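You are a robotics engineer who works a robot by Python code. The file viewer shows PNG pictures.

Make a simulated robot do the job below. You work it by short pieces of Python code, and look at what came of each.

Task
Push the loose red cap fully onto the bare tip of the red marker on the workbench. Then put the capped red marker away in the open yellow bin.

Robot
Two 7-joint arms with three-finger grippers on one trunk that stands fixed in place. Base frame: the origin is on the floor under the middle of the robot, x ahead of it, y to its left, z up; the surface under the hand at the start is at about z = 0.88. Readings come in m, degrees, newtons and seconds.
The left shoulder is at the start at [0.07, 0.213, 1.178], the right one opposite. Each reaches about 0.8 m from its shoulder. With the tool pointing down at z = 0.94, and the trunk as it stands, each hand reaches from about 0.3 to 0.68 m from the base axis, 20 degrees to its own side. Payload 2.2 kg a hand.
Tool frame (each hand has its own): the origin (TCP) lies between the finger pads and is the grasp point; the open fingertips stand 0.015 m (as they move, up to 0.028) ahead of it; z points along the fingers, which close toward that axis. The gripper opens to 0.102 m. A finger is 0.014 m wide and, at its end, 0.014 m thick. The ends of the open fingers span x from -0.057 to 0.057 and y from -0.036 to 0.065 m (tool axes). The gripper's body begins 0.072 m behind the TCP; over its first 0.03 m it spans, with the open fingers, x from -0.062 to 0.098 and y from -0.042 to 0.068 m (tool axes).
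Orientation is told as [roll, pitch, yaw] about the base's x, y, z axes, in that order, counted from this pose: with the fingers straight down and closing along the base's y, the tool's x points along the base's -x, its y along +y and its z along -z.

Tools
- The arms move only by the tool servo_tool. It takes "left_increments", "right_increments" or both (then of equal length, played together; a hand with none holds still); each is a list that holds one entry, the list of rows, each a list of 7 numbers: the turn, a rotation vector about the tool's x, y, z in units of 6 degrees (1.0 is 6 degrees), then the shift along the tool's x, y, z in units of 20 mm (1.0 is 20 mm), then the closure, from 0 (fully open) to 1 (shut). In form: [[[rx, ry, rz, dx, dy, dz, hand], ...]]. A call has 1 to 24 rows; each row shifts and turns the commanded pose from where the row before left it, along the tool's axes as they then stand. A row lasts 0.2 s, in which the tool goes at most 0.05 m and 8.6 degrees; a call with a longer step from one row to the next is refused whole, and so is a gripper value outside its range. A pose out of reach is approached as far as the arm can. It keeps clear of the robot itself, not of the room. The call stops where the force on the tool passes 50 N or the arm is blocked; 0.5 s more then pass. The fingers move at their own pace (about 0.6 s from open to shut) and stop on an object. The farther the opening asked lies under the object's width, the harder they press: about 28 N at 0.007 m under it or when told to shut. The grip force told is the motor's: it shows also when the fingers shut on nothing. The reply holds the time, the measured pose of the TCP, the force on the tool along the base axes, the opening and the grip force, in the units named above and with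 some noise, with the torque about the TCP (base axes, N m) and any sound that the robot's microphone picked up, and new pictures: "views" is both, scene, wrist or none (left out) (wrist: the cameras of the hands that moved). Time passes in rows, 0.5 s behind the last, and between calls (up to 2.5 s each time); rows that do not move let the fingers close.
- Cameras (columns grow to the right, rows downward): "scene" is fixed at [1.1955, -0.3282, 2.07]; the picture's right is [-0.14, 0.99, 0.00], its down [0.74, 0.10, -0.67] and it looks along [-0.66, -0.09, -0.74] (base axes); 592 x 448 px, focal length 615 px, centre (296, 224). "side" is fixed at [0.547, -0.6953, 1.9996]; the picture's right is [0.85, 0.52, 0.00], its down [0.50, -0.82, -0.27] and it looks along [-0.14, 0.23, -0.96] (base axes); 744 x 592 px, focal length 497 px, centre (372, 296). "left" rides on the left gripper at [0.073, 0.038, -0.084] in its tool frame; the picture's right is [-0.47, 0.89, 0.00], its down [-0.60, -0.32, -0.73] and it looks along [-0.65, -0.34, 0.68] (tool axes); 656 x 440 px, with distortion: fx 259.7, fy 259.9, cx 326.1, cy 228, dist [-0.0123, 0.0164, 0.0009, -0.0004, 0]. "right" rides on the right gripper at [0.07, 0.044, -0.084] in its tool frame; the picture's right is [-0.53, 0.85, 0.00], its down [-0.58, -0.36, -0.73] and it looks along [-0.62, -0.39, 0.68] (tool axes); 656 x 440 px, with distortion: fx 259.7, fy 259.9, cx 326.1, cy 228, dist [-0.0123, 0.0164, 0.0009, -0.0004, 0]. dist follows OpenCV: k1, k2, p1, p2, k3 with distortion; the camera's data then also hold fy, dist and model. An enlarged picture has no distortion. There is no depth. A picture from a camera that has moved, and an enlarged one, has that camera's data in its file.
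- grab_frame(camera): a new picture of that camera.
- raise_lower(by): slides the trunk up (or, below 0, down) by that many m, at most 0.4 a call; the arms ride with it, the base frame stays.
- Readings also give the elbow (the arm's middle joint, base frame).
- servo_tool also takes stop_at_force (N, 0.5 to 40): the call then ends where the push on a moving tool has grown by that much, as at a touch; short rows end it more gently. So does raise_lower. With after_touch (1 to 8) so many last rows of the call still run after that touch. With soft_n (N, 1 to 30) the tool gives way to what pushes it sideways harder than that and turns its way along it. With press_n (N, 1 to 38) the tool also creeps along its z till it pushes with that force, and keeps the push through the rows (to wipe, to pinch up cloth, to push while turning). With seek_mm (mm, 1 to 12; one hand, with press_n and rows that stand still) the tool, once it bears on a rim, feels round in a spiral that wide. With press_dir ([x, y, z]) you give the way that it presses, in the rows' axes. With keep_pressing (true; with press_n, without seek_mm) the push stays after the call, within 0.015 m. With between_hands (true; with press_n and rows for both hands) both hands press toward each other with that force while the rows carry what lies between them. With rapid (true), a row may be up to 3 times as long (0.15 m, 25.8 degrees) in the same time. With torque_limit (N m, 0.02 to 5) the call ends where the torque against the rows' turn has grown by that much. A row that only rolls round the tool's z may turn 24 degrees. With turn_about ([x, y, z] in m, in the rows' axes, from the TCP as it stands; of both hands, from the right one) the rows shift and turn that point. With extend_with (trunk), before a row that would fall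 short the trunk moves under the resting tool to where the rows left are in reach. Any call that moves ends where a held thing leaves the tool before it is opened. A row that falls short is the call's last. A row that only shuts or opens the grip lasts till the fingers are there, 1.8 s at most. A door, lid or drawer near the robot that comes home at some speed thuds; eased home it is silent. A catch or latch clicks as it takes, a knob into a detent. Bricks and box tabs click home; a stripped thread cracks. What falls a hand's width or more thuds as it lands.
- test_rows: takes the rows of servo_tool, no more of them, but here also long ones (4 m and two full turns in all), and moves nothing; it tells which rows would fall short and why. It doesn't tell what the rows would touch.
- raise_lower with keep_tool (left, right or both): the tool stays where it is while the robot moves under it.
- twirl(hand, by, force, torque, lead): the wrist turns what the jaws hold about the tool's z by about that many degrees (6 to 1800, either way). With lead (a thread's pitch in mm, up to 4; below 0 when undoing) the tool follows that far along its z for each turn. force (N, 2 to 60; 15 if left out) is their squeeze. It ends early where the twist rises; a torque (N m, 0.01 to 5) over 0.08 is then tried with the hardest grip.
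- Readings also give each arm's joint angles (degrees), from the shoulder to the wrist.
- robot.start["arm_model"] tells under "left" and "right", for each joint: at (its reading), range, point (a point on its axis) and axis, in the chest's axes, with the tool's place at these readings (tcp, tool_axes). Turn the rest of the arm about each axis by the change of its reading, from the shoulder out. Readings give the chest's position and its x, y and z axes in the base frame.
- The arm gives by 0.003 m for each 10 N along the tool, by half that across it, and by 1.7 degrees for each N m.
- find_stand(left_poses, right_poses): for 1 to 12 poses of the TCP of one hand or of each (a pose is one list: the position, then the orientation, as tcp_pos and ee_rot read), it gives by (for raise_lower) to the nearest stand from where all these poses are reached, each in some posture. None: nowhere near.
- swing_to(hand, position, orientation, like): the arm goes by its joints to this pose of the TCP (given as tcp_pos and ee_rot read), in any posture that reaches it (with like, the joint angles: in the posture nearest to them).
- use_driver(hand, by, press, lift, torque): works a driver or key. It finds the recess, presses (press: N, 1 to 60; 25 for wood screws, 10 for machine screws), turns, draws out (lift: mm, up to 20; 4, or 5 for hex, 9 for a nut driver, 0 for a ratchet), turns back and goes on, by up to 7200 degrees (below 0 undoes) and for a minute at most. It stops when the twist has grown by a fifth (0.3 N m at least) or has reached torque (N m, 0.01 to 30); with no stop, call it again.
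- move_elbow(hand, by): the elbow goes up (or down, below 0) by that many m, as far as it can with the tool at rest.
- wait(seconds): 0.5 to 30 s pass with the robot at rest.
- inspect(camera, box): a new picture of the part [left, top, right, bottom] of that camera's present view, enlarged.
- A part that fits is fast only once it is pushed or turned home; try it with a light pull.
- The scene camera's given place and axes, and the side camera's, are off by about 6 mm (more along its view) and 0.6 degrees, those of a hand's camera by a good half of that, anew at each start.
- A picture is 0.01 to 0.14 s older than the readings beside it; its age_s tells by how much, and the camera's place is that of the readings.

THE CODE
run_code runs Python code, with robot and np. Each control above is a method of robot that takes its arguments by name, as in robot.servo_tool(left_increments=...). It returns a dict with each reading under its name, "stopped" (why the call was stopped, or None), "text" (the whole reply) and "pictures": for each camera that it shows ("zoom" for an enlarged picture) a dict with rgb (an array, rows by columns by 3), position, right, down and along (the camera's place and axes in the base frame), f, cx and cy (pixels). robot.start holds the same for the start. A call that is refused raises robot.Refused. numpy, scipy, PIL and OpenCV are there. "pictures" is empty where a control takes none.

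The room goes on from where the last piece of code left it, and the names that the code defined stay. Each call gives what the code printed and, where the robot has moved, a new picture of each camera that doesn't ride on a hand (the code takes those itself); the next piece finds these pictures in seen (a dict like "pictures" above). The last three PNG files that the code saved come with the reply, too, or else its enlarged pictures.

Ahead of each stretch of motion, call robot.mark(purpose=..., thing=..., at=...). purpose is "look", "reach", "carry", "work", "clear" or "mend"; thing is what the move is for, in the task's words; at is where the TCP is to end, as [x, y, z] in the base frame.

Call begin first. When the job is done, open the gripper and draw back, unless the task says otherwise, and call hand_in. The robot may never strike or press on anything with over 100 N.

Request:
begin()

```text
The code runs in /workdir/runs/start0.
time: 0.0
left_tcp_pos: [0.4131, -0.0148, 1.2582]
left_ee_rot: [0.0, 0.0, 0.0]
left_contact_force: [-0.2, -0.5, -0.4]
left_ft_torque: [-0.03, -0.01, -0.02]
left_finger_gap: 0.0999
left_grasp_force: 0.0
left_joint angles: [121.3, 6.2, -75.2, 71.1, 116.3, -115.2, 75.1]
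left_elbow: [0.3241, 0.2169, 1.3426]
right_tcp_pos: [0.2932, -0.3765, 1.2533]
right_ee_rot: [0.0, 0.0, 0.0]
right_contact_force: [0.2, 0.2, 0.6]
right_ft_torque: [0.0, -0.01, 0.01]
right_finger_gap: 0.0997
right_grasp_force: 0.0
right_joint angles: [11.7, 119.2, 24.9, 104.8, -49.0, 113.8, -152.6]
right_elbow: [0.062, -0.4736, 1.3349]
trunk travel left (down, up): [-0.715, 0.225]
chest position: [0.0001, -0.0005, 1.1784]
chest axes: [[1.0, -0.0002, 0.0], [0.0002, 1.0, 0.0], [0.0, 0.0, 1.0]]
at 0 s; pictures: scene, side
```

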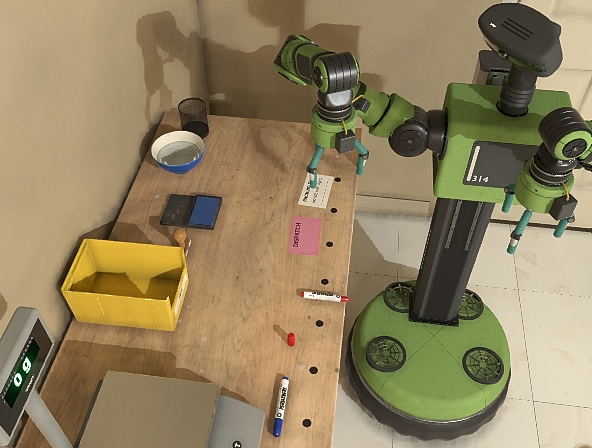

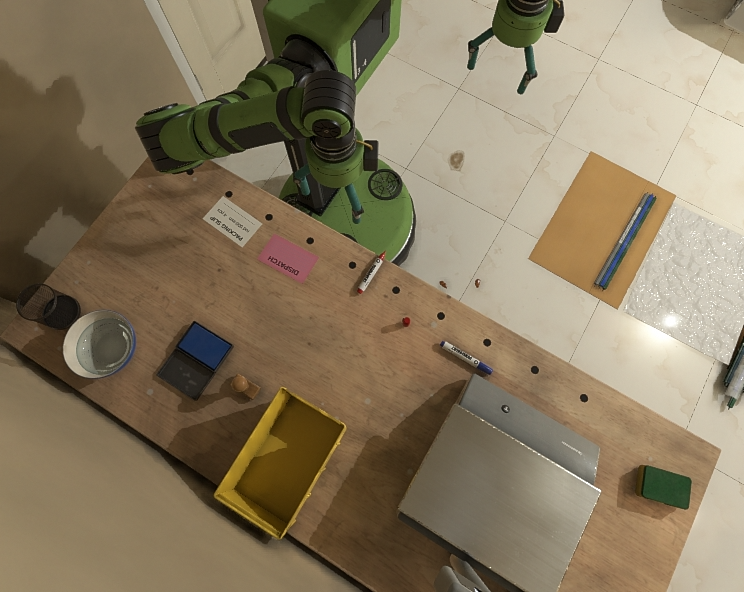

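```python
import numpy as np, json
from PIL import Image
print(robot.start.keys())
for k,v in robot.start.items():
    if k not in('pictures','text'): print(k, v)
for c,p in robot.start['pictures'].items():
    print(c,{k:v for k,v in p.items() if k!='rgb'})
r1=robot.inspect(camera='scene',box=[265,275,365,355])
r2=robot.inspect(camera='side',box=[335,240,435,340])
for r in (r1,r2):
    for c,p in r['pictures'].items():
        print(c,p['rgb'].shape,{k:v for k,v in p.items() if k!='rgb'})
```

```text
dict_keys(['stopped', 'text', 'time', 'left_tcp_pos', 'left_ee_rot', 'left_contact_force', 'left_ft_torque', 'left_finger_gap', 'left_grasp_force', 'left_joint angles', 'left_elbow', 'right_tcp_pos', 'right_ee_rot', 'right_contact_force', 'right_ft_torque', 'right_finger_gap', 'right_grasp_force', 'right_joint angles', 'right_elbow', 'trunk travel left (down, up)', 'chest position', 'chest axes', 'pictures', 'arm_model'])
stopped None
time 0.0
left_tcp_pos [0.4131, -0.0148, 1.2582]
left_ee_rot [0.0, 0.0, 0.0]
left_contact_force [-0.2, -0.5, -0.4]
left_ft_torque [-0.03, -0.01, -0.02]
left_finger_gap 0.0999
left_grasp_force 0.0
left_joint angles [121.3, 6.2, -75.2, 71.1, 116.3, -115.2, 75.1]
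left_elbow [0.3241, 0.2169, 1.3426]
right_tcp_pos [0.2932, -0.3765, 1.2533]
right_ee_rot [0.0, 0.0, 0.0]
right_contact_force [0.2, 0.2, 0.6]
right_ft_torque [0.0, -0.01, 0.01]
right_finger_gap 0.0997
right_grasp_force 0.0
right_joint angles [11.7, 119.2, 24.9, 104.8, -49.0, 113.8, -152.6]
right_elbow [0.062, -0.4736, 1.3349]
trunk travel left (down, up) [-0.715, 0.225]
chest position [0.0001, -0.0005, 1.1784]
chest axes [[1.0, -0.0002, 0.0], [0.0002, 1.0, 0.0], [0.0, 0.0, 1.0]]
arm_model {'left': {'at': [121.3, 6.16, -75.15, 71.14, 116.28, -115.17, 75.13], 'range': [[-66.0, 170.0], [-23.0, 147.0], [-147.0, 147.0], [2.0, 144.0], [-164.0, 164.0], [-115.0, 115.0], [-172.0, 172.0]], 'point': [[0.07, 0.1462, 0.0], [0.07, 0.2133, 0.0], [0.1469, 0.223, 0.0467], [0.3249, 0.218, 0.1636], [0.3692, 0.1519, 0.213], [0.4131, -0.0137, 0.2935], [0.4131, -0.0137, 0.2385]], 'axis': [[0.0, -1.0, 0.0], [-0.5196, 0.0, 0.8544], [-0.8495, -0.1072, -0.5166], [0.5257, -0.2548, -0.8116], [-0.2324, 0.8748, -0.4251], [-0.9665, -0.2567, 0.0001], [0.0001, -0.0001, 1.0]], 'slides': [False, False, False, False, False, False, False], 'tcp': [0.4131, -0.0137, 0.08], 'tool_axes': [[-1.0, -0.0001, 0.0001], [-0.0001, 1.0, 0.0001], [-0.0001, 0.0001, -1.0]]}, 'right': {'at': [11.65, 119.17, 24.87, 104.8, -49.03, 113.76, -152.58], 'range': [[-66.0, 170.0], [-23.0, 147.0], [-147.0, 147.0], [2.0, 144.0], [-164.0, 164.0], [-115.0, 115.0], [-172.0, 172.0]], 'point': [[0.07, -0.1462, 0.0], [0.07, -0.2133, 0.0], [0.0611, -0.2923, 0.0432], [0.0637, -0.4708, 0.1595], [0.1394, -0.456, 0.2127], [0.2932, -0.3762, 0.289], [0.2932, -0.3762, 0.234]], 'axis': [[0.0, -1.0, 0.0], [-0.9794, 0.0, -0.202], [-0.0984, -0.8732, 0.4773], [-0.5719, 0.4421, 0.691], [0.8125, 0.4213, 0.4029], [-0.4603, 0.8878, -0.0001], [0.0001, 0.0, -1.0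]], 'slides': [False, False, False, False, False, False, False], 'tcp': [0.2932, -0.3762, 0.0755], 'tool_axes': [[-1.0, 0.0003, -0.0001], [0.0003, 1.0, 0.0], [0.0001, 0.0, -1.0]]}}
scene {'position': array([ 1.1955, -0.3282,  2.07  ]), 'right': array([-0.1359,  0.9907,  0.    ]), 'down': array([ 0.7368,  0.1011, -0.6685]), 'along': array([-0.6623, -0.0909, -0.7437]), 'f': 615.4, 'cx': 296.0, 'cy': 224.0, 'age_s': 0.054}
right {'position': array([ 0.2241, -0.3308,  1.3377]), 'right': array([ 0.535 ,  0.8449, -0.    ]), 'down': array([ 0.5757, -0.3645,  0.7319]), 'along': array([ 0.6183, -0.3916, -0.6814]), 'f': 259.7, 'cx': 326.1, 'cy': 228.0, 'fy': 259.9, 'dist': array([-0.0123,  0.0164,  0.0009, -0.0004,  0.    ]), 'model': 'radial', 'age_s': 0.037}
left {'position': array([0.3391, 0.0235, 1.3424]), 'right': array([ 4.634e-01,  8.862e-01, -4.000e-04]), 'down': array([ 0.6053, -0.3163,  0.7305]), 'along': array([ 0.6472, -0.3387, -0.683 ]), 'f': 259.7, 'cx': 326.1, 'cy': 228.0, 'fy': 259.9, 'dist': array([-0.0123,  0.0164,  0.0009, -0.0004,  0.    ]), 'model': 'radial', 'age_s': 0.036}
side {'position': array([ 0.547 , -0.6953,  1.9996]), 'right': array([0.8547, 0.5191, 0.    ]), 'down': array([ 0.4998, -0.8229, -0.2701]), 'along': array([-0.1402,  0.2309, -0.9628]), 'f': 496.7, 'cx': 372.0, 'cy': 296.0, 'age_s': 0.088}
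zoom (448, 592, 3) {'position': array([ 1.1955, -0.3282,  2.07  ]), 'right': array([-0.1359,  0.9907,  0.    ]), 'down': array([ 0.7368,  0.1011, -0.6685]), 'along': array([-0.6623, -0.0909, -0.7437]), 'f': 3446.4, 'cx': 189.6, 'cy': -285.6, 'age_s': 0.054}
zoom (592, 744, 3) {'position': array([ 0.547 , -0.6953,  1.9996]), 'right': array([0.8547, 0.5191, 0.    ]), 'down': array([ 0.4998, -0.8229, -0.2701]), 'along': array([-0.1402,  0.2309, -0.9628]), 'f': 2940.4, 'cx': 295.0, 'cy': 331.5, 'age_s': 0.088}
at 0 s; pictures: 002_zoom.png, 003_zoom.png
```

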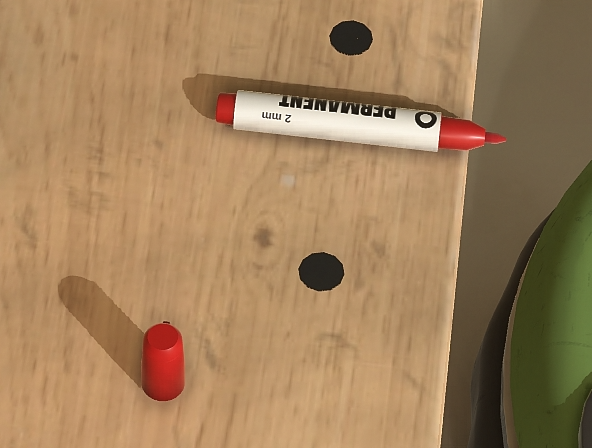

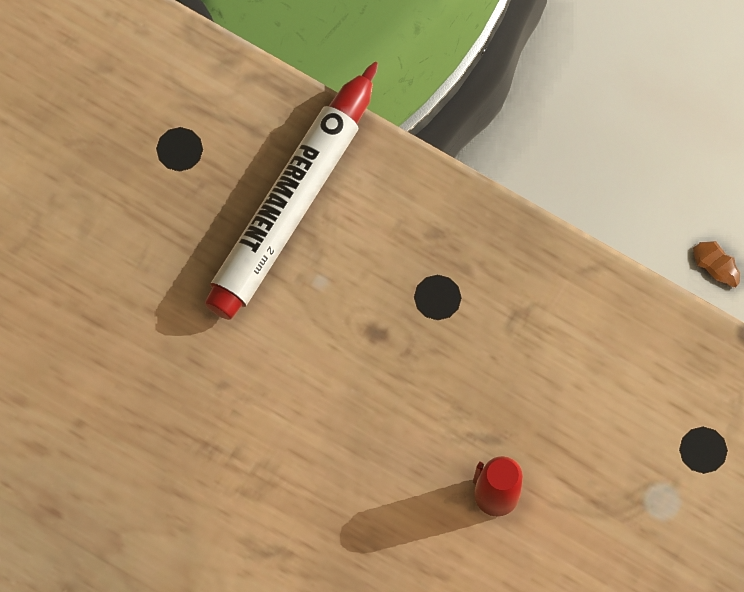

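```python
import cv2
from scipy.spatial.transform import Rotation as Rot
def ray(p,u,v):
    if 'dist' in p and p.get('dist') is not None:
        K=np.array([[p['f'],0,p['cx']],[0,p.get('fy',p['f']),p['cy']],[0,0,1]])
        x,y=cv2.undistortPoints(np.array([[[u,v]]],float),K,np.array(p['dist'],float))[0,0]
    else:
        x=(u-p['cx'])/p['f']; y=(v-p['cy'])/p.get('fy',p['f'])
    d=np.array(p['right'])*x+np.array(p['down'])*y+np.array(p['along'])
    return np.array(p['position']),d/np.linalg.norm(d)
def onz(p,u,v,z):
    o,d=ray(p,u,v); return o+d*(z-o[2])/d[2]
def tri(*obs):
    A=np.zeros((3,3));b=np.zeros(3);rs=[ray(*o) for o in obs]
    for o,d in rs:
        M=np.eye(3)-np.outer(d,d);A+=M;b+=M@o
    X=np.linalg.solve(A,b)
    return X,[float(np.linalg.norm(np.cross(X-o,d))) for o,d in rs]
def proj(p,X):
    X=np.array(X)-np.array(p['position'])
    c=np.array([X@p['right'],X@p['down'],X@p['along']])
    if 'dist' in p and p.get('dist') is not None:
        K=np.array([[p['f'],0,p['cx']],[0,p.get('fy',p['f']),p['cy']],[0,0,1]])
        return cv2.projectPoints(c[None],np.zeros(3),np.zeros(3),K,np.array(p['dist'],float))[0][0,0]
    return np.array([p['cx']+p['f']*c[0]/c[2],p['cy']+p.get('fy',p['f'])*c[1]/c[2]])
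np.set_printoptions(precision=4,suppress=True)
zs=r1['pictures']['zoom']; zd=r2['pictures']['zoom']
for n,a,b in [('tip',(507,139),(376,62)),('butt',(217,107),(220,311)),('whiteend',(440,132),(343,115)),('whitestart',(235,110),(230,293)),('captop',(162,337),(502,474)),('hole1',(351,38),(179,149)),('hole2',(321,271),(437,297))]:
    print(n,*tri((zs,*a),(zd,*b)))
for c in('left','right'):
    Image.fromarray(robot.start['pictures'][c]['rgb']).save(f'{c}0.png')
```

```text
tip [ 0.3519 -0.3104  0.8759] [0.0008810043051589749, 0.0008810043051589923]
butt [ 0.353  -0.4332  0.8768] [0.0011827050502614376, 0.0011827050502614624]
whiteend [ 0.3528 -0.3381  0.8774] [0.00027458678492378396, 0.0002745867849236419]
whitestart [ 0.3527 -0.4251  0.8761] [0.0006492389741481995, 0.0006492389741482475]
captop [ 0.4835 -0.4382  0.903 ] [0.001524830660348614, 0.0015248306603486016]
hole1 [ 0.3009 -0.3811  0.8657] [0.0008250905562732673, 0.0008250905562733991]
hole2 [ 0.4229 -0.3812  0.8689] [0.0013008117860528975, 0.0013008117860530924]
at 0 s; pictures: left0.png, right0.png
```

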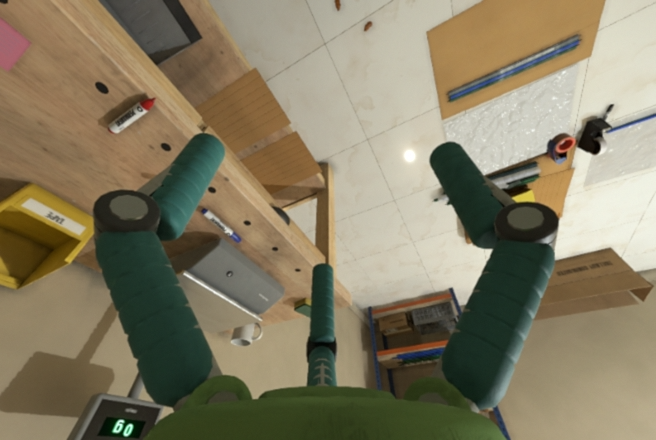

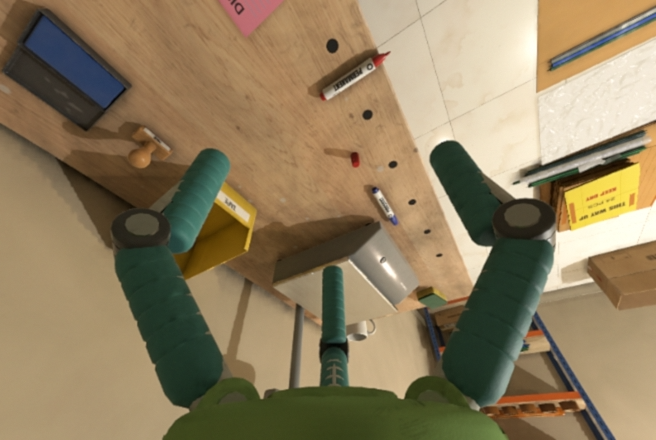

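```python
a=robot.inspect(camera='scene',box=[480,160,592,260])
b=robot.inspect(camera='side',box=[450,0,575,100])
c=robot.inspect(camera='scene',box=[45,220,205,340])
zbin_s=c['pictures']['zoom']; zL_s=a['pictures']['zoom']; zL_d=b['pictures']['zoom']
```

```text
at 0 s; pictures: 004_zoom.png, 005_zoom.png, 006_zoom.png
```

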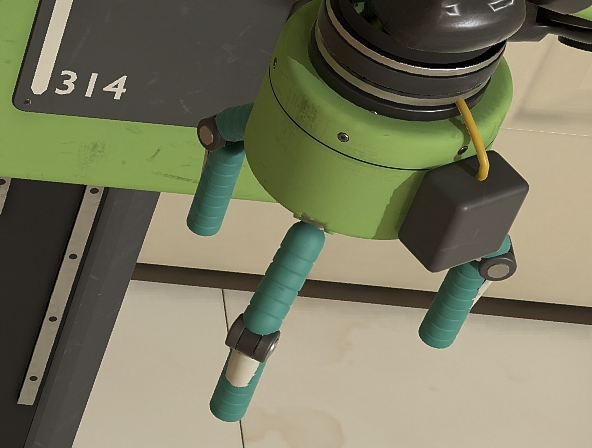

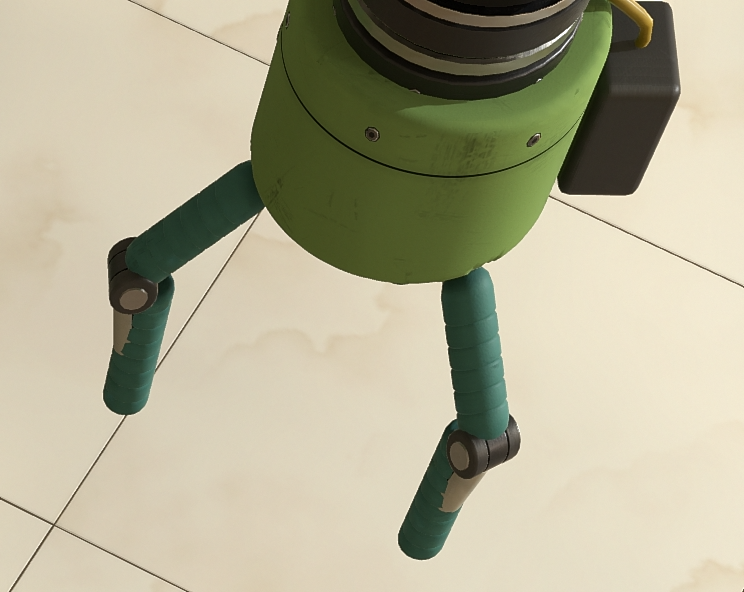

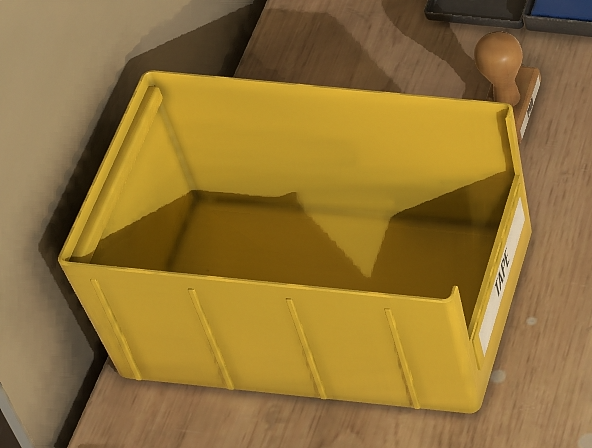

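```python
zbin_d=robot.inspect(camera='side',box=[180,375,390,545])['pictures']['zoom']
zr=robot.inspect(camera='right',box=[260,30,470,180])['pictures']['zoom']
zl=robot.inspect(camera='left',box=[0,60,330,300])['pictures']['zoom']
```

```text
at 0 s; pictures: 007_zoom.png, 008_zoom.png, 009_zoom.png
```

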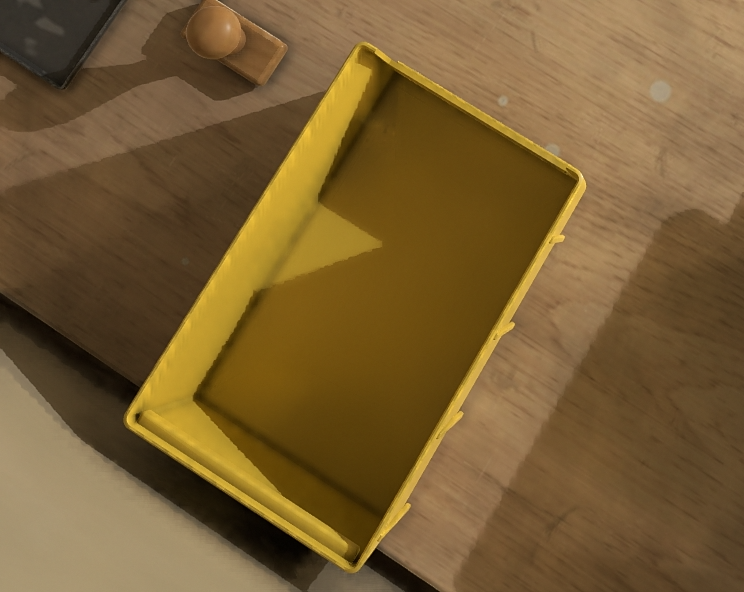

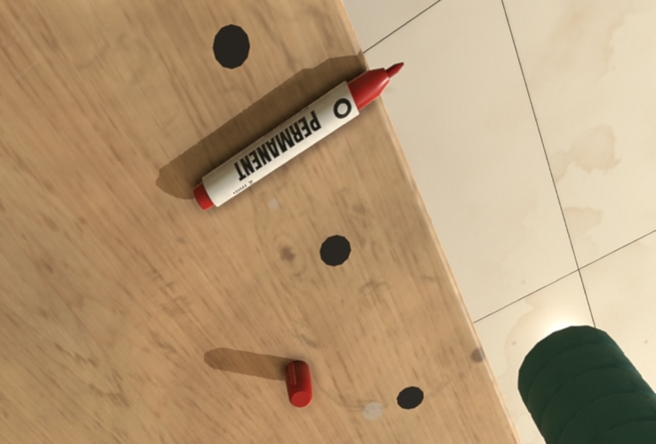

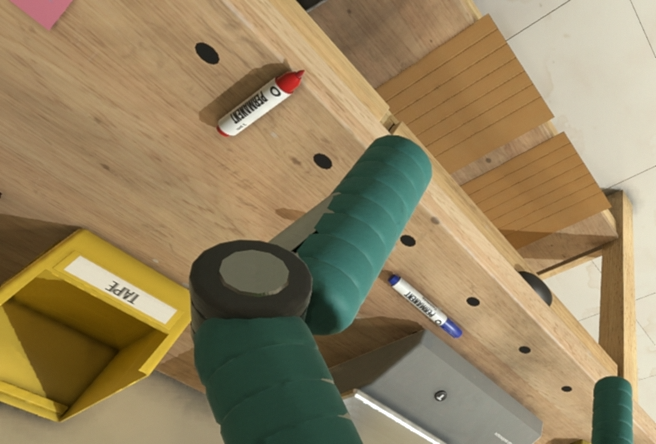

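```python
from scipy import ndimage as ndi
from scipy.optimize import least_squares
def zoom_at(cam,X,half,full=None):
    if full is None: full=robot.grab_frame(camera=cam)['pictures'][cam]
    u,v=proj(full,X); H,W=full['rgb'].shape[:2]
    hw=half*W/H
    box=[int(round(u-hw)),int(round(v-half)),int(round(u+hw)),int(round(v+half))]
    box=[max(0,box[0]),max(0,box[1]),min(W,box[2]),min(H,box[3])]
    return robot.inspect(camera=cam,box=box)['pictures']['zoom']
def dark_blob(p,X,rad=0.0105):
    g=p['rgb'].astype(float).mean(2); u,v=proj(p,X)
    dist=np.linalg.norm(np.array(X)-p['position']); rp=rad*p['f']/dist
    yy,xx=np.mgrid[:g.shape[0],:g.shape[1]]
    near=(xx-u)**2+(yy-v)**2<(3.5*rp)**2
    lo=np.percentile(g[near],2); md=np.median(g[near])
    lab,n=ndi.label((g<lo+0.4*(md-lo))&near)
    best=None
    for i in range(1,n+1):
        m=lab==i; A=m.sum()
        if A<0.25*np.pi*rp**2 or A>2.6*np.pi*rp**2: continue
        cu,cv_=xx[m].mean(),yy[m].mean()
        C=np.cov(np.vstack([xx[m],yy[m]])); fill=A/(4*np.pi*np.sqrt(np.linalg.det(C)))
        if fill<0.985: continue
        d=np.hypot(cu-u,cv_-v)
        if best is None or d<best[0]: best=(d,cu,cv_,A/(np.pi*rp**2),fill)
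    return best
OBS=[]
def strip(p): return {k:v for k,v in p.items() if k!='rgb'}
for cam in('scene','side','right','left'):
    full=robot.grab_frame(camera=cam)['pictures'][cam]; H,W=full['rgb'].shape[:2]
    for k in range(-3,6):
        X=[0.301+0.122*k,-0.381,0.868]
        if (np.array(X)-full['position'])@full['along']<0.1: continue
        u,v=proj(full,X)
        if not(15<u<W-15 and 15<v<H-15): continue
        z=zoom_at(cam,X,36,full); b=dark_blob(z,X)
        print(cam,k,None if b is None else (np.round(b,2),onz(z,b[1],b[2],0.868)))
        if b: OBS.append((cam,f'h{k}',strip(z),b[1],b[2]))
Image.new('RGB',(8,8)).save('x.png')
```

```text
scene -3 (array([ 12.71, 291.23, 234.14,   0.54,   1.  ]), array([-0.0568, -0.3818,  0.868 ]))
scene -2 (array([  9.54, 291.79, 232.47,   0.57,   1.  ]), array([ 0.0626, -0.3814,  0.868 ]))
scene -1 (array([  5.75, 296.17, 231.49,   0.6 ,   1.  ]), array([ 0.1821, -0.381 ,  0.868 ]))
scene 0 (array([  2.05, 297.51, 228.41,   0.63,   1.  ]), array([ 0.3018, -0.3806,  0.868 ]))
scene 1 (array([  4.21, 298.81, 220.5 ,   0.68,   1.  ]), array([ 0.4215, -0.3802,  0.868 ]))
scene 2 (array([  9.98, 302.16, 212.94,   0.74,   1.  ]), array([ 0.5414, -0.3798,  0.868 ]))
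scene 3 (array([ 16.88, 304.05, 292.37,   0.82,   1.  ]), array([ 0.6615, -0.3793,  0.868 ]))
side -3 (array([ 10.72, 375.78, 306.25,   0.81,   1.  ]), array([-0.0624, -0.3836,  0.868 ]))
side -2 (array([  8.8 , 371.75, 305.9 ,   0.78,   1.  ]), array([ 0.0589, -0.3831,  0.868 ]))
side -1 (array([  7.22, 372.86, 302.9 ,   0.76,   1.  ]), array([ 0.1804, -0.3828,  0.868 ]))
side 0 (array([  5.86, 371.63, 305.73,   0.76,   1.  ]), array([ 0.302 , -0.3825,  0.868 ]))
side 1 (array([  4.12, 372.22, 297.58,   0.76,   1.  ]), array([ 0.4235, -0.3821,  0.868 ]))
side 2 (array([  2.63, 371.4 , 295.82,   0.79,   1.  ]), array([ 0.5453, -0.3817,  0.868 ]))
side 3 (array([  1.31, 373.4 , 300.49,   0.83,   1.  ]), array([ 0.6671, -0.3813,  0.868 ]))
side 4 (array([  0.53, 370.63, 295.42,   0.91,   1.  ]), array([ 0.7889, -0.381 ,  0.868 ]))
side 5 (array([  1.41, 371.98, 297.38,   1.  ,   1.  ]), array([ 0.9108, -0.3806,  0.868 ]))
right 0 (array([ 55.75, 369.23, 255.94,   1.43,   1.  ]), array([ 0.3128, -0.3758,  0.868 ]))
right 1 (array([ 44.56, 360.88, 250.41,   0.97,   1.  ]), array([ 0.4361, -0.3764,  0.868 ]))
right 2 (array([ 37.66, 353.96, 249.1 ,   0.76,   1.  ]), array([ 0.5596, -0.3769,  0.868 ]))
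right 3 (array([ 33.01, 349.21, 247.11,   0.66,   1.  ]), array([ 0.6835, -0.3774,  0.868 ]))
right 4 (array([ 29.81, 346.39, 243.86,   0.61,   1.  ]), array([ 0.8081, -0.3779,  0.868 ]))
right 5 (array([ 27.28, 343.73, 241.62,   0.57,   1.  ]), array([ 0.9325, -0.3784,  0.868 ]))
left 0 (array([ 25.75, 327.9 , 244.59,   1.75,   1.  ]), array([ 0.3053, -0.3869,  0.868 ]))
left 1 (array([ 20.67, 328.41, 240.25,   1.07,   1.  ]), array([ 0.4283, -0.3866,  0.868 ]))
left 2 (array([ 17.67, 329.64, 239.5 ,   0.75,   1.  ]), array([ 0.5515, -0.3864,  0.868 ]))
left 3 (array([ 15.93, 331.95, 239.34,   0.6 ,   1.  ]), array([ 0.675 , -0.3861,  0.868 ]))
left 4 (array([ 15.07, 331.5 , 233.9 ,   0.51,   1.  ]), array([ 0.7989, -0.3859,  0.868 ]))
left 5 (array([ 14.  , 332.24, 234.33,   0.45,   1.  ]), array([ 0.9226, -0.3856,  0.868 ]))
at 0 s; pictures: x.png
```

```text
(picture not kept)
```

```python
R0=np.diag([-1.,1,-1])
def rpy2R(rpy): return Rot.from_euler('xyz',rpy,degrees=True).as_matrix()@R0
def R2rpy(R): return Rot.from_matrix(R@R0.T).as_euler('xyz',degrees=True)
def pose(r,h): return np.array(r[h+'_tcp_pos']),rpy2R(r[h+'_ee_rot'])
from PIL import ImageDraw
ims=[]
for h in('right','left'):
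    p=robot.grab_frame(camera=h)['pictures'][h]; P,R=pose(robot.start,h)
    print(h,R.T@(p['position']-P),R.T@p['right'],R.T@p['down'],R.T@p['along'])
    S=3; im=Image.fromarray(p['rgb']).resize((656*S,440*S),Image.LANCZOS); d=ImageDraw.Draw(im)
    for a in(90,210,330):
        c=0.057*np.array([np.cos(np.radians(a)),np.sin(np.radians(a)),0])
        for z in(0.015,0.008,0,-0.015,-0.025):
            pts=[tuple(proj(p,P+R@(c+[0.007*np.cos(t),0.007*np.sin(t),z]))*S) for t in np.linspace(0,2*np.pi,30)]
            d.line(pts,fill=(255,0,0))
    im.crop((80*S,110*S,600*S,420*S)).save(h+'_ov.png')
```

```text
right [ 0.0691  0.0457 -0.0844] [-0.535   0.8449  0.    ] [-0.5757 -0.3645 -0.7319] [-0.6183 -0.3916  0.6814]
left [ 0.074   0.0383 -0.0842] [-0.4634  0.8862  0.0004] [-0.6053 -0.3163 -0.7305] [-0.6472 -0.3387  0.683 ]
at 0 s; pictures: right_ov.png, left_ov.png
```

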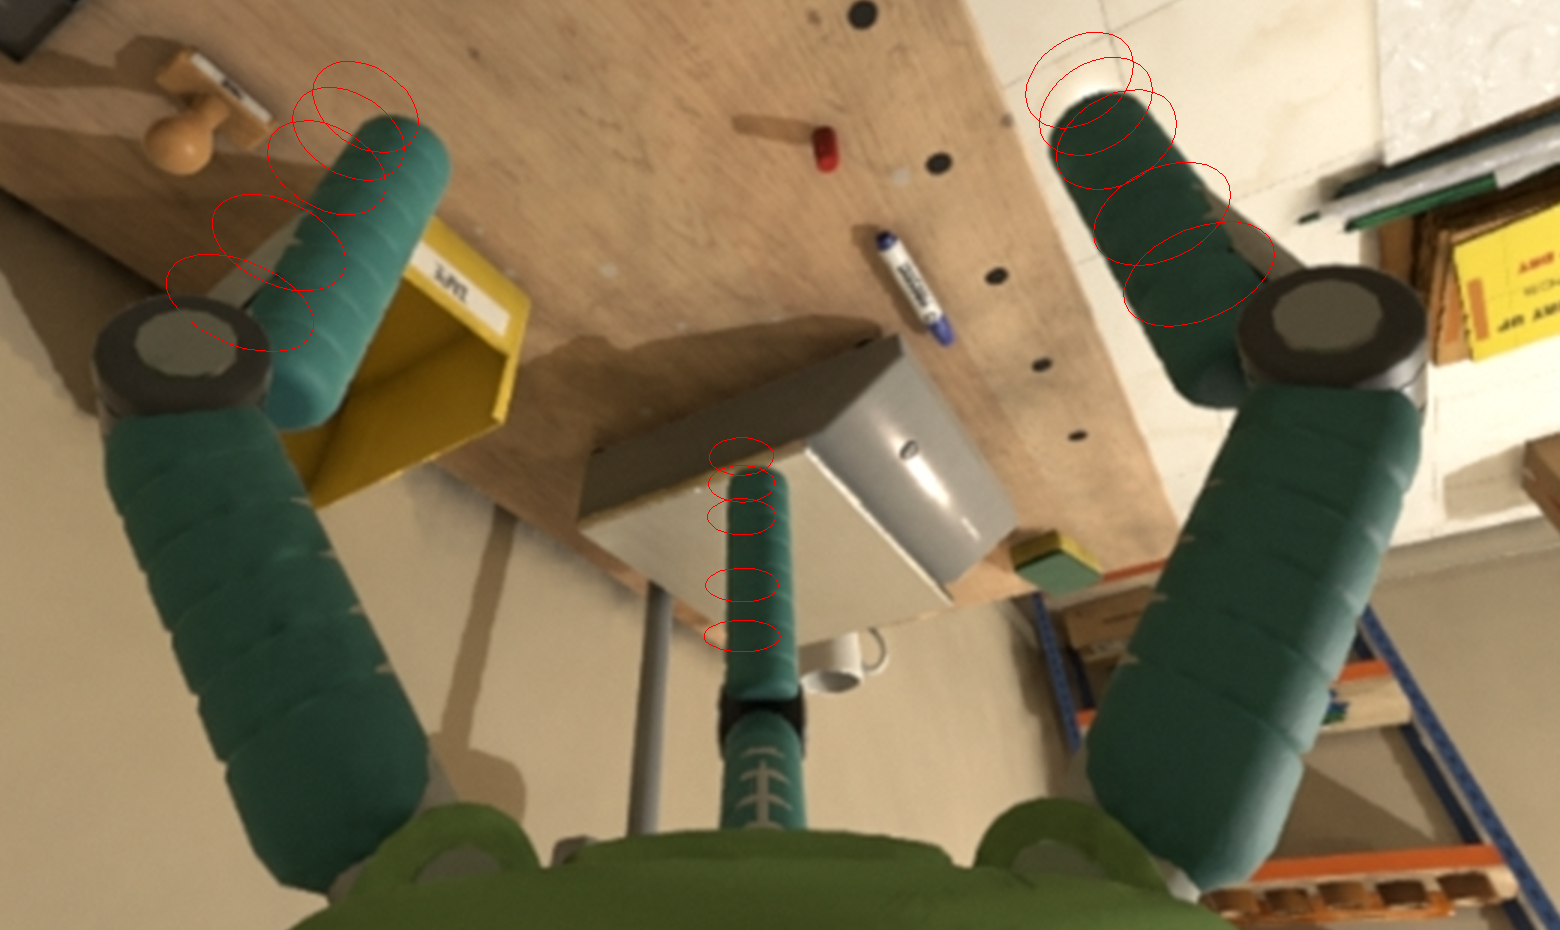

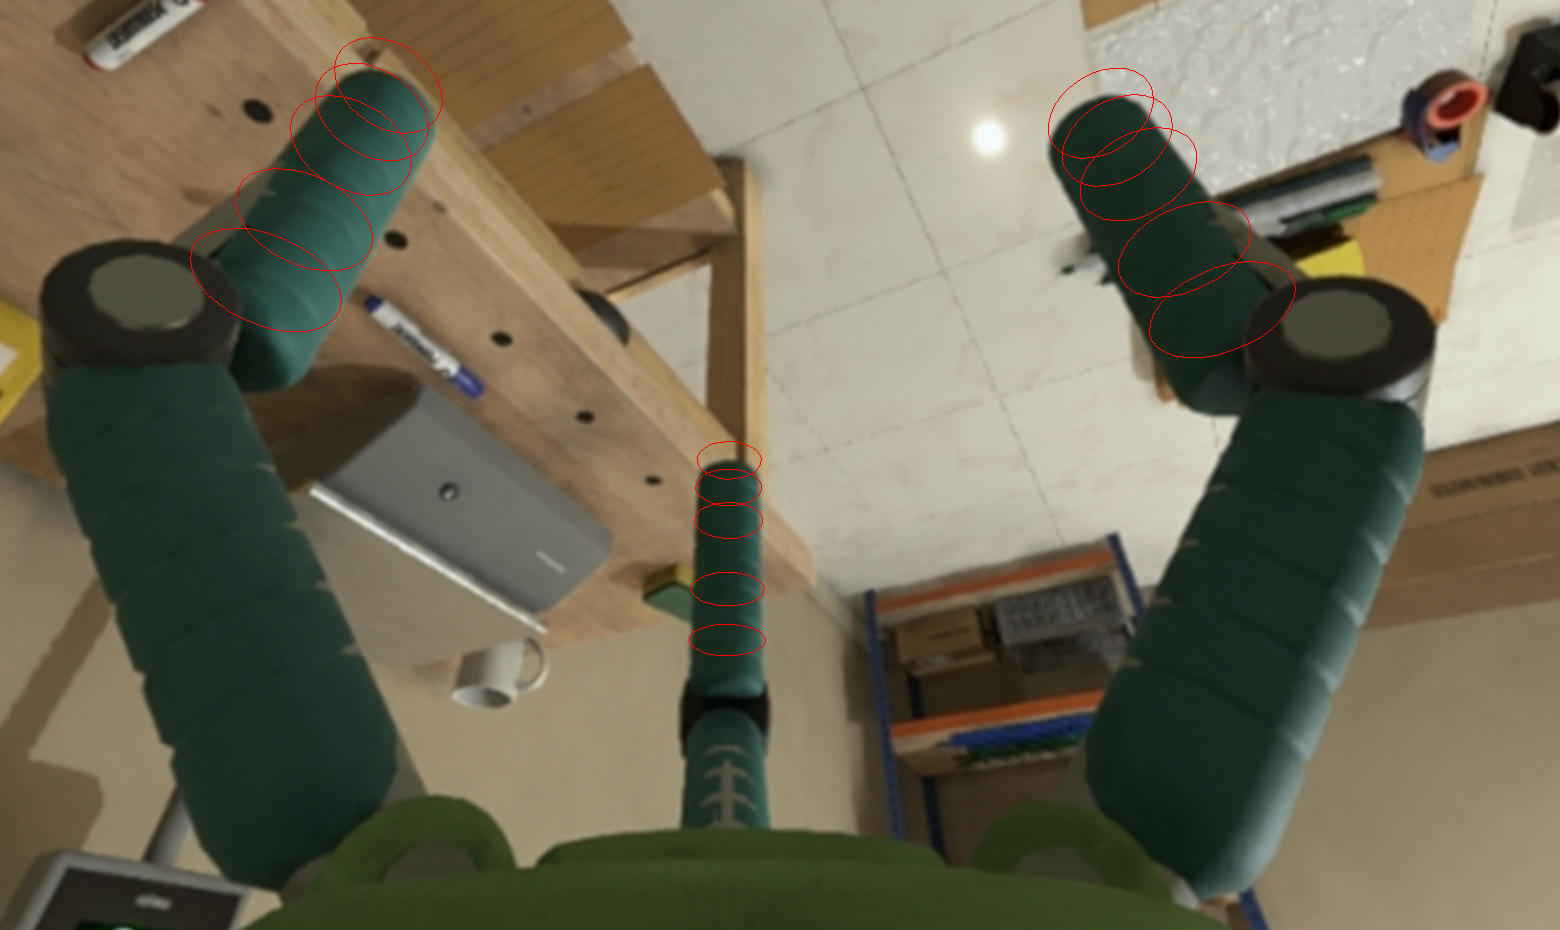

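```python
from scipy.ndimage import map_coordinates
def teal(rgb):
    a=rgb.astype(float); return (a[...,1]-a[...,0])/(a.sum(2)+30)
PR0,RR0=pose(robot.start,'right'); PL0,RL0=pose(robot.start,'left')
zR_s=zoom_at('scene',PR0+[0,0,0.03],45); zR_d=zoom_at('side',PR0+[0,0,0.03],50)
fullR=robot.grab_frame(camera='right')['pictures']['right']; fullL=robot.grab_frame(camera='left')['pictures']['left']
def ov_f(p,P,R,name,rc=0.057,zs=(0.015,0.008,-0.025),S=2):
    H,W=p['rgb'].shape[:2]
    im=Image.fromarray(p['rgb']).resize((W*S,H*S),Image.LANCZOS); d=ImageDraw.Draw(im)
    for a in(90,210,330):
        c=rc*np.array([np.cos(np.radians(a)),np.sin(np.radians(a)),0])
        for z in zs:
            d.line([tuple(proj(p,P+R@(c+[0.007*np.cos(t),0.007*np.sin(t),z]))*S) for t in np.linspace(0,2*np.pi,30)],fill=(255,0,0))
    if name: im.save(name)
    return im
ov_f(zR_s,PR0,RR0,'a.png'); ov_f(zR_d,PR0,RR0,'b.png')
```

```text
at 0 s; pictures: a.png, b.png
```

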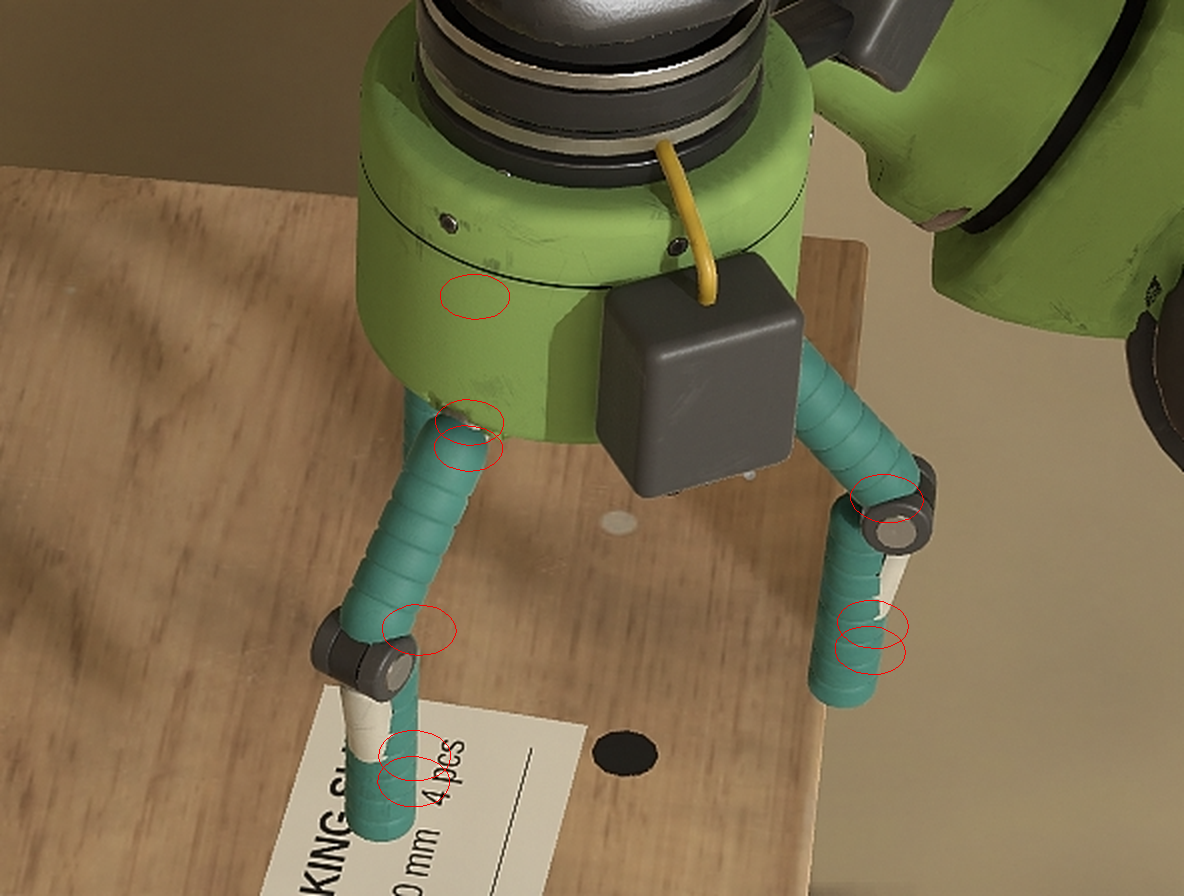

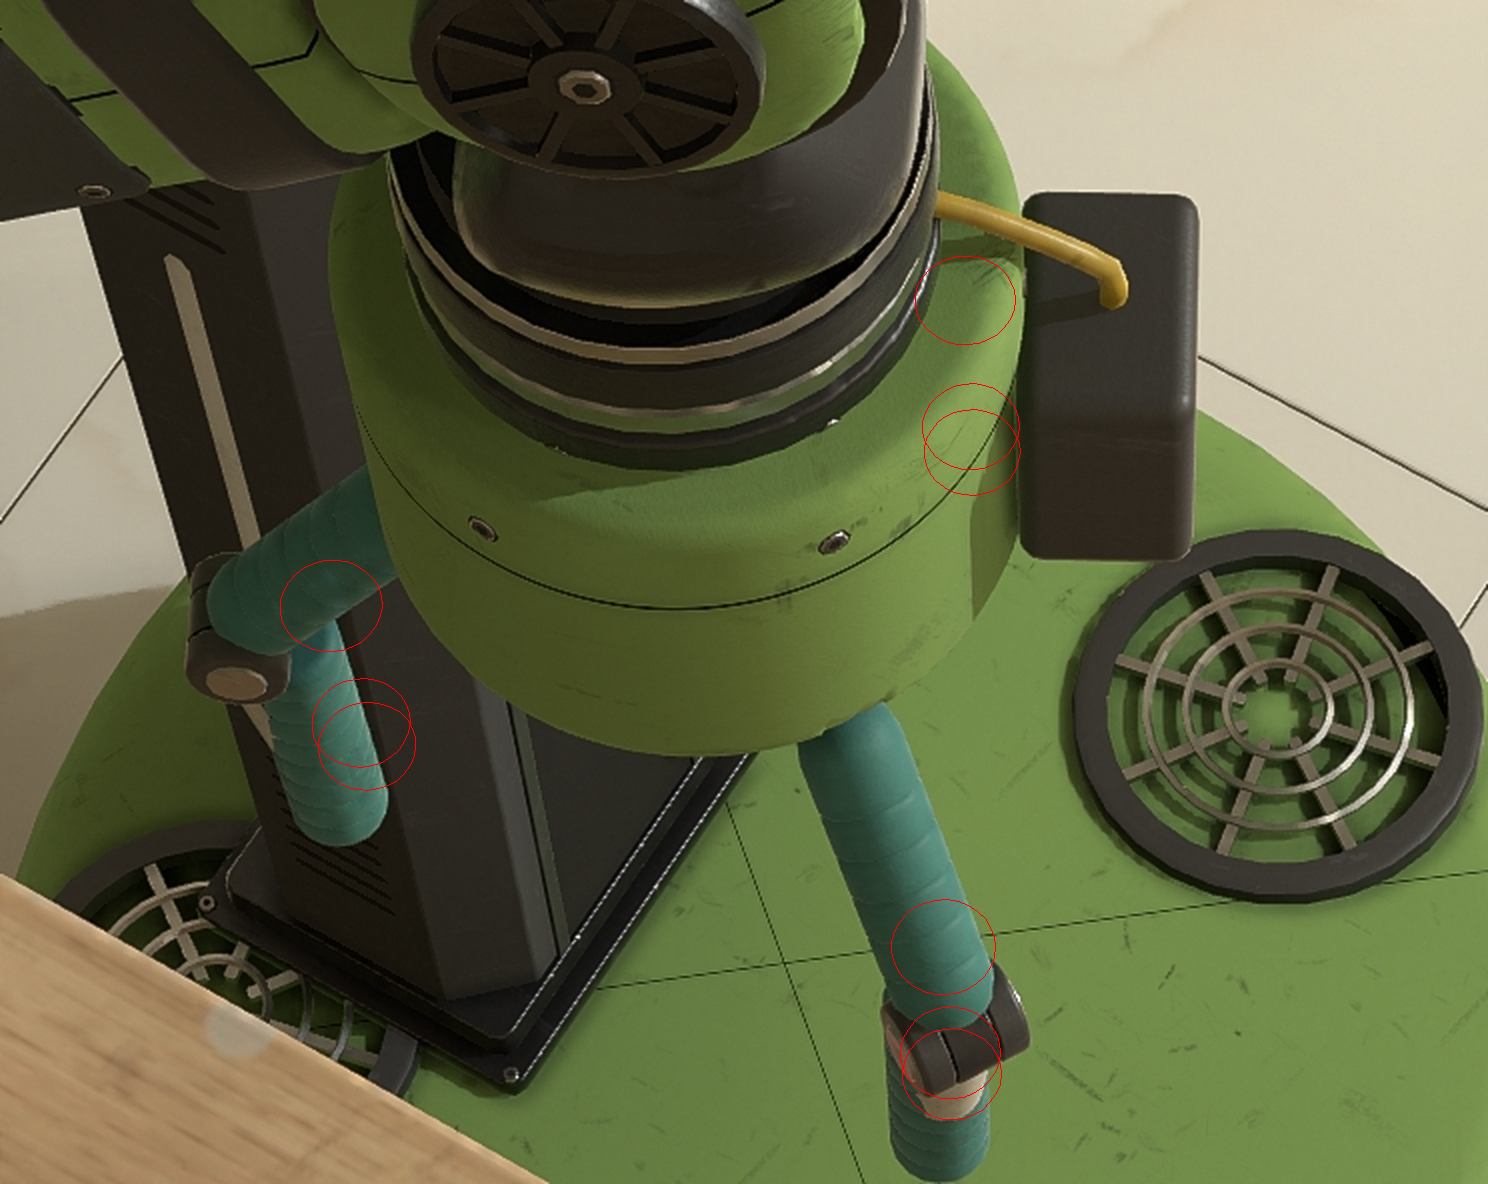

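```python
# observation records: (cam, name, camdata, u, v, toolpose-or-None)
TP={'right':(PR0,RR0),'left':(PL0,RL0)}
W_OBS=[(c,n,p,u+.5,v+.5,0.12) for c,n,p,u,v in OBS]   # sigma in native px
for n,a,b,c_,d_ in [('tip',(507,139),(376,62),(404,63),(304,71)),('butt',(217,107),(220,311),(197,198),None),('captop',(162,337),(502,474),(301,396),None)]:
    for cam,p,uv in(('scene',zs,a),('side',zd,b),('right',zr,c_),('left',zl,d_)):
        if uv: W_OBS.append((cam,n,strip(p),*uv,0.5))
F_OBS=[] # cam,p,(P,R),angle,kind,u,v,sig
def addf(cam,p,h,ang,kind,u,v,s): F_OBS.append((cam,strip(p),TP[h],ang,kind,u,v,s))
for ang,k,u,v in[(210,'t',380,812),(210,'d',398,671),(90,'t',841,680),(90,'d',896,531)]: addf('scene',zR_s,'right',ang,k,u/2,v/2,0.4)
for ang,k,u,v in[(330,'t',339,803),(330,'d',236,683),(210,'t',940,1138)]: addf('side',zR_d,'right',ang,k,u/2,v/2,0.4)
for ang,k,u,v in[(330,'t',203,222),(330,'d',206,133),(210,'t',227,407),(90,'t',436,334),(90,'d',497,270)]: addf('scene',zL_s,'left',ang,k,u,v,0.4)
for ang,k,u,v in[(330,'t',125,395),(330,'d',132,298),(210,'t',420,539),(210,'d',459,455)]: addf('side',zL_d,'left',ang,k,u,v,0.4)
for ang,k,u,v in[(330,'t',404,158),(90,'t',1100,137),(210,'t',758,484),(330,'d',186,344),(90,'d',1327,314),(330,'b',297,385),(90,'b',1222,362),(210,'b',762,680)]: addf('right',fullR,'right',ang,k,u/3+80,v/3+110,{'t':1.5,'d':0.7,'b':3}[k])
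for ang,k,u,v in[(330,'t',383,115),(90,'t',1101,140),(210,'t',729,478),(330,'d',146,291),(90,'d',1336,324),(330,'b',268,345),(90,'b',1225,370),(210,'b',727,678)]: addf('left',fullL,'left',ang,k,u/3+80,v/3+110,{'t':1.5,'d':0.7,'b':3}[k])
CAMS=['scene','side','right','left']; F0={'scene':615.4,'side':496.7,'right':259.7,'left':259.7}
def corr(p,c6):
    M=np.array([p['right'],p['down'],p['along']]).T
    U,_,Vt=np.linalg.svd(M); M=U@Vt
    q=dict(p); q['position']=np.array(p['position'])+M@c6[:3]; M2=M@Rot.from_rotvec(c6[3:]).as_matrix()
    q['right'],q['down'],q['along']=M2.T; return q
def solve(verbose=True):
    global CAL,PTS,GEO
    names=sorted({o[1] for o in W_OBS})
    X0=[tri(*[(o[2],o[3],o[4]) for o in W_OBS if o[1]==n])[0] for n in names]
    x0=np.r_[np.zeros(24),[0.057,0.0125,0.066,0.009,-0.033,-0.033,0.87],np.ravel(X0)]
    def res(x,pr=False):
        cal={c:x[6*i:6*i+6] for i,c in enumerate(CAMS)}; rc,zt,rk,w,zk,zb,zT=x[24:31]; pts=dict(zip(names,x[31:].reshape(-1,3)))
        r=[]
        for c in CAMS:
            s=1 if c in('scene','side') else 0.6
            r+=list(cal[c]/(s*np.array([.005,.005,.008,.008,.008,.008])))
        r+=[(rc-0.057)/0.001,(zt-0.0125)/0.0012]
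        for c,n,p,u,v,s in W_OBS:
            e=(proj(corr(p,cal[c]),pts[n])-[u,v])*F0[c]/p['f']; r+=list(e/s)
            if pr and np.abs(e/s).max()>1.5: print(c,n,e)
        for n in names:
            if n[0]=='h': r.append((pts[n][2]-zT)/0.0001)
        for c,p,(P,R),ang,k,u,v,s in F_OBS:
            er=np.array([np.cos(np.radians(ang)),np.sin(np.radians(ang)),0]); et=np.cross([0,0,1],er); ez=np.array([0,0,1.])
            if k=='t': X=rc*er+zt*ez
            elif k=='b': X=rc*er+zb*ez
            else: X=rk*er+zk*ez+w*et*np.sign((R.T@(p['position']-P))@et)
            e=(proj(corr(p,cal[c]),P+R@X)-[u,v])*F0[c]/p['f']; r+=list(e/s)
            if pr and np.abs(e/s).max()>1.5: print(c,ang,k,e)
        return np.array(r)
    s=least_squares(res,x0,x_scale=0.001); x=s.x; res(x,True)
    sd=np.sqrt(np.diag(np.linalg.inv(s.jac.T@s.jac)))
    CAL={c:x[6*i:6*i+6] for i,c in enumerate(CAMS)}; PTS=dict(zip(names,x[31:].reshape(-1,3))); GEO=x[24:31]
    if verbose:
        print('cost',s.cost,len(s.fun))
        for c in CAMS: print(c,CAL[c][:3]*1000,np.degrees(CAL[c][3:]))
        print('geo',GEO,sd[24:31])
        for i,n in enumerate(names): print(n,PTS[n],sd[31+3*i:34+3*i])
solve()
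```

```text
left 330 b [-5.6161 -1.9767]
cost 14.880519395266155 175
scene [ 0.2302 -1.3926 -4.6789] [0.2943 0.2759 0.0437]
side [-0.0946 -4.4884  8.2242] [0.4146 0.1152 0.1291]
right [-3.9335 -3.6337 -6.167 ] [ 0.2859  0.0551 -0.197 ]
left [ 0.9808 -1.3591 -2.9761] [ 0.1817 -0.2696  0.1635]
geo [ 0.0576  0.0123  0.0651  0.008  -0.0354 -0.0307  0.8814] [0.0002 0.0011 0.0002 0.0005 0.0012 0.0012 0.0014]
butt [ 0.3497 -0.4252  0.8886] [0.0008 0.0008 0.002 ]
captop [ 0.4792 -0.4301  0.913 ] [0.0008 0.0008 0.0018]
h-1 [ 0.1806 -0.3734  0.8814] [0.0007 0.0007 0.0014]
h-2 [ 0.0608 -0.3733  0.8814] [0.0009 0.0008 0.0014]
h-3 [-0.0589 -0.3733  0.8814] [0.0011 0.0009 0.0014]
h0 [ 0.3003 -0.3734  0.8814] [0.0005 0.0006 0.0014]
h1 [ 0.4201 -0.3735  0.8814] [0.0005 0.0005 0.0014]
h2 [ 0.5399 -0.3735  0.8814] [0.0005 0.0005 0.0014]
h3 [ 0.6597 -0.3736  0.8814] [0.0006 0.0005 0.0014]
h4 [ 0.7796 -0.3736  0.8814] [0.0008 0.0006 0.0014]
h5 [ 0.8994 -0.3737  0.8814] [0.0009 0.0006 0.0014]
tip [ 0.3504 -0.3036  0.89  ] [0.0006 0.0007 0.0017]
at 0 s; pictures: none, as the robot has not moved
```

```python
def C(cam,p): return corr(p,CAL[cam])
cs,cd,cr,cl=C('scene',zs),C('side',zd),C('right',zr),C('left',zl)
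for n,a,b,c_ in [('whiteend',(440,132),(343,115),(352,97)),('whitestart',(235,110),(230,293),(209,192))]:
    print(n,*tri((cs,*a),(cd,*b),(cr,*c_)))
bs,bd=C('scene',zbin_s),C('side',zbin_d)
for n,a,b in [('back-x top',(147,72),(126,420)),('back+x top',(60,262),(356,573)),('front-x top',(511,105),(361,43)),('front+x top',(457,298),(585,183)),('lip-x',(519,176),(385,57)),('lip+x',(473,340),(574,168)),('floor back-x',(194,192),(198,398))]:
    print(n,*tri((bs,*a),(bd,*b)))
print('edge',onz(cs,481,2,.881),onz(cs,442,446,.881))
c1=zoom_at('scene',[0.4835,-0.438,0.888],18); c2=zoom_at('right',[0.495,-0.436,0.888],18); c3=zoom_at('side',[0.63,-0.43,0.876],32)
```

```text
whiteend [ 0.3503 -0.331   0.8901] [0.00044176417044782754, 0.001025467011997733, 0.0007687964127273856]
whitestart [ 0.3503 -0.4174  0.8897] [0.0004785631261414413, 0.0009945764523632615, 0.0007829657439204377]
back-x top [ 0.3466 -0.9259  1.0064] [0.00014336315669740118, 0.0001433631566974868]
back+x top [ 0.4927 -0.9238  1.0066] [0.00040166659509254443, 0.000401666595092324]
front-x top [ 0.3424 -0.6965  1.0063] [0.0003248640512541042, 0.00032486405125401363]
front+x top [ 0.4893 -0.6929  1.0082] [0.0038417286551875158, 0.0038417286551875158]
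lip-x [ 0.347  -0.6975  0.9426] [0.0009585889303660854, 0.0009585889303660567]
lip+x [ 0.4777 -0.6921  0.9511] [0.0007597785052472883, 0.0007597785052471465]
floor back-x [ 0.3538 -0.9203  0.8958] [9.09239536314411e-06, 9.092395362920805e-06]
edge [ 0.2731 -0.3194  0.881 ] [ 0.4936 -0.318   0.881 ]
at 0 s; pictures: 051_zoom.png, 053_zoom.png, 055_zoom.png
```

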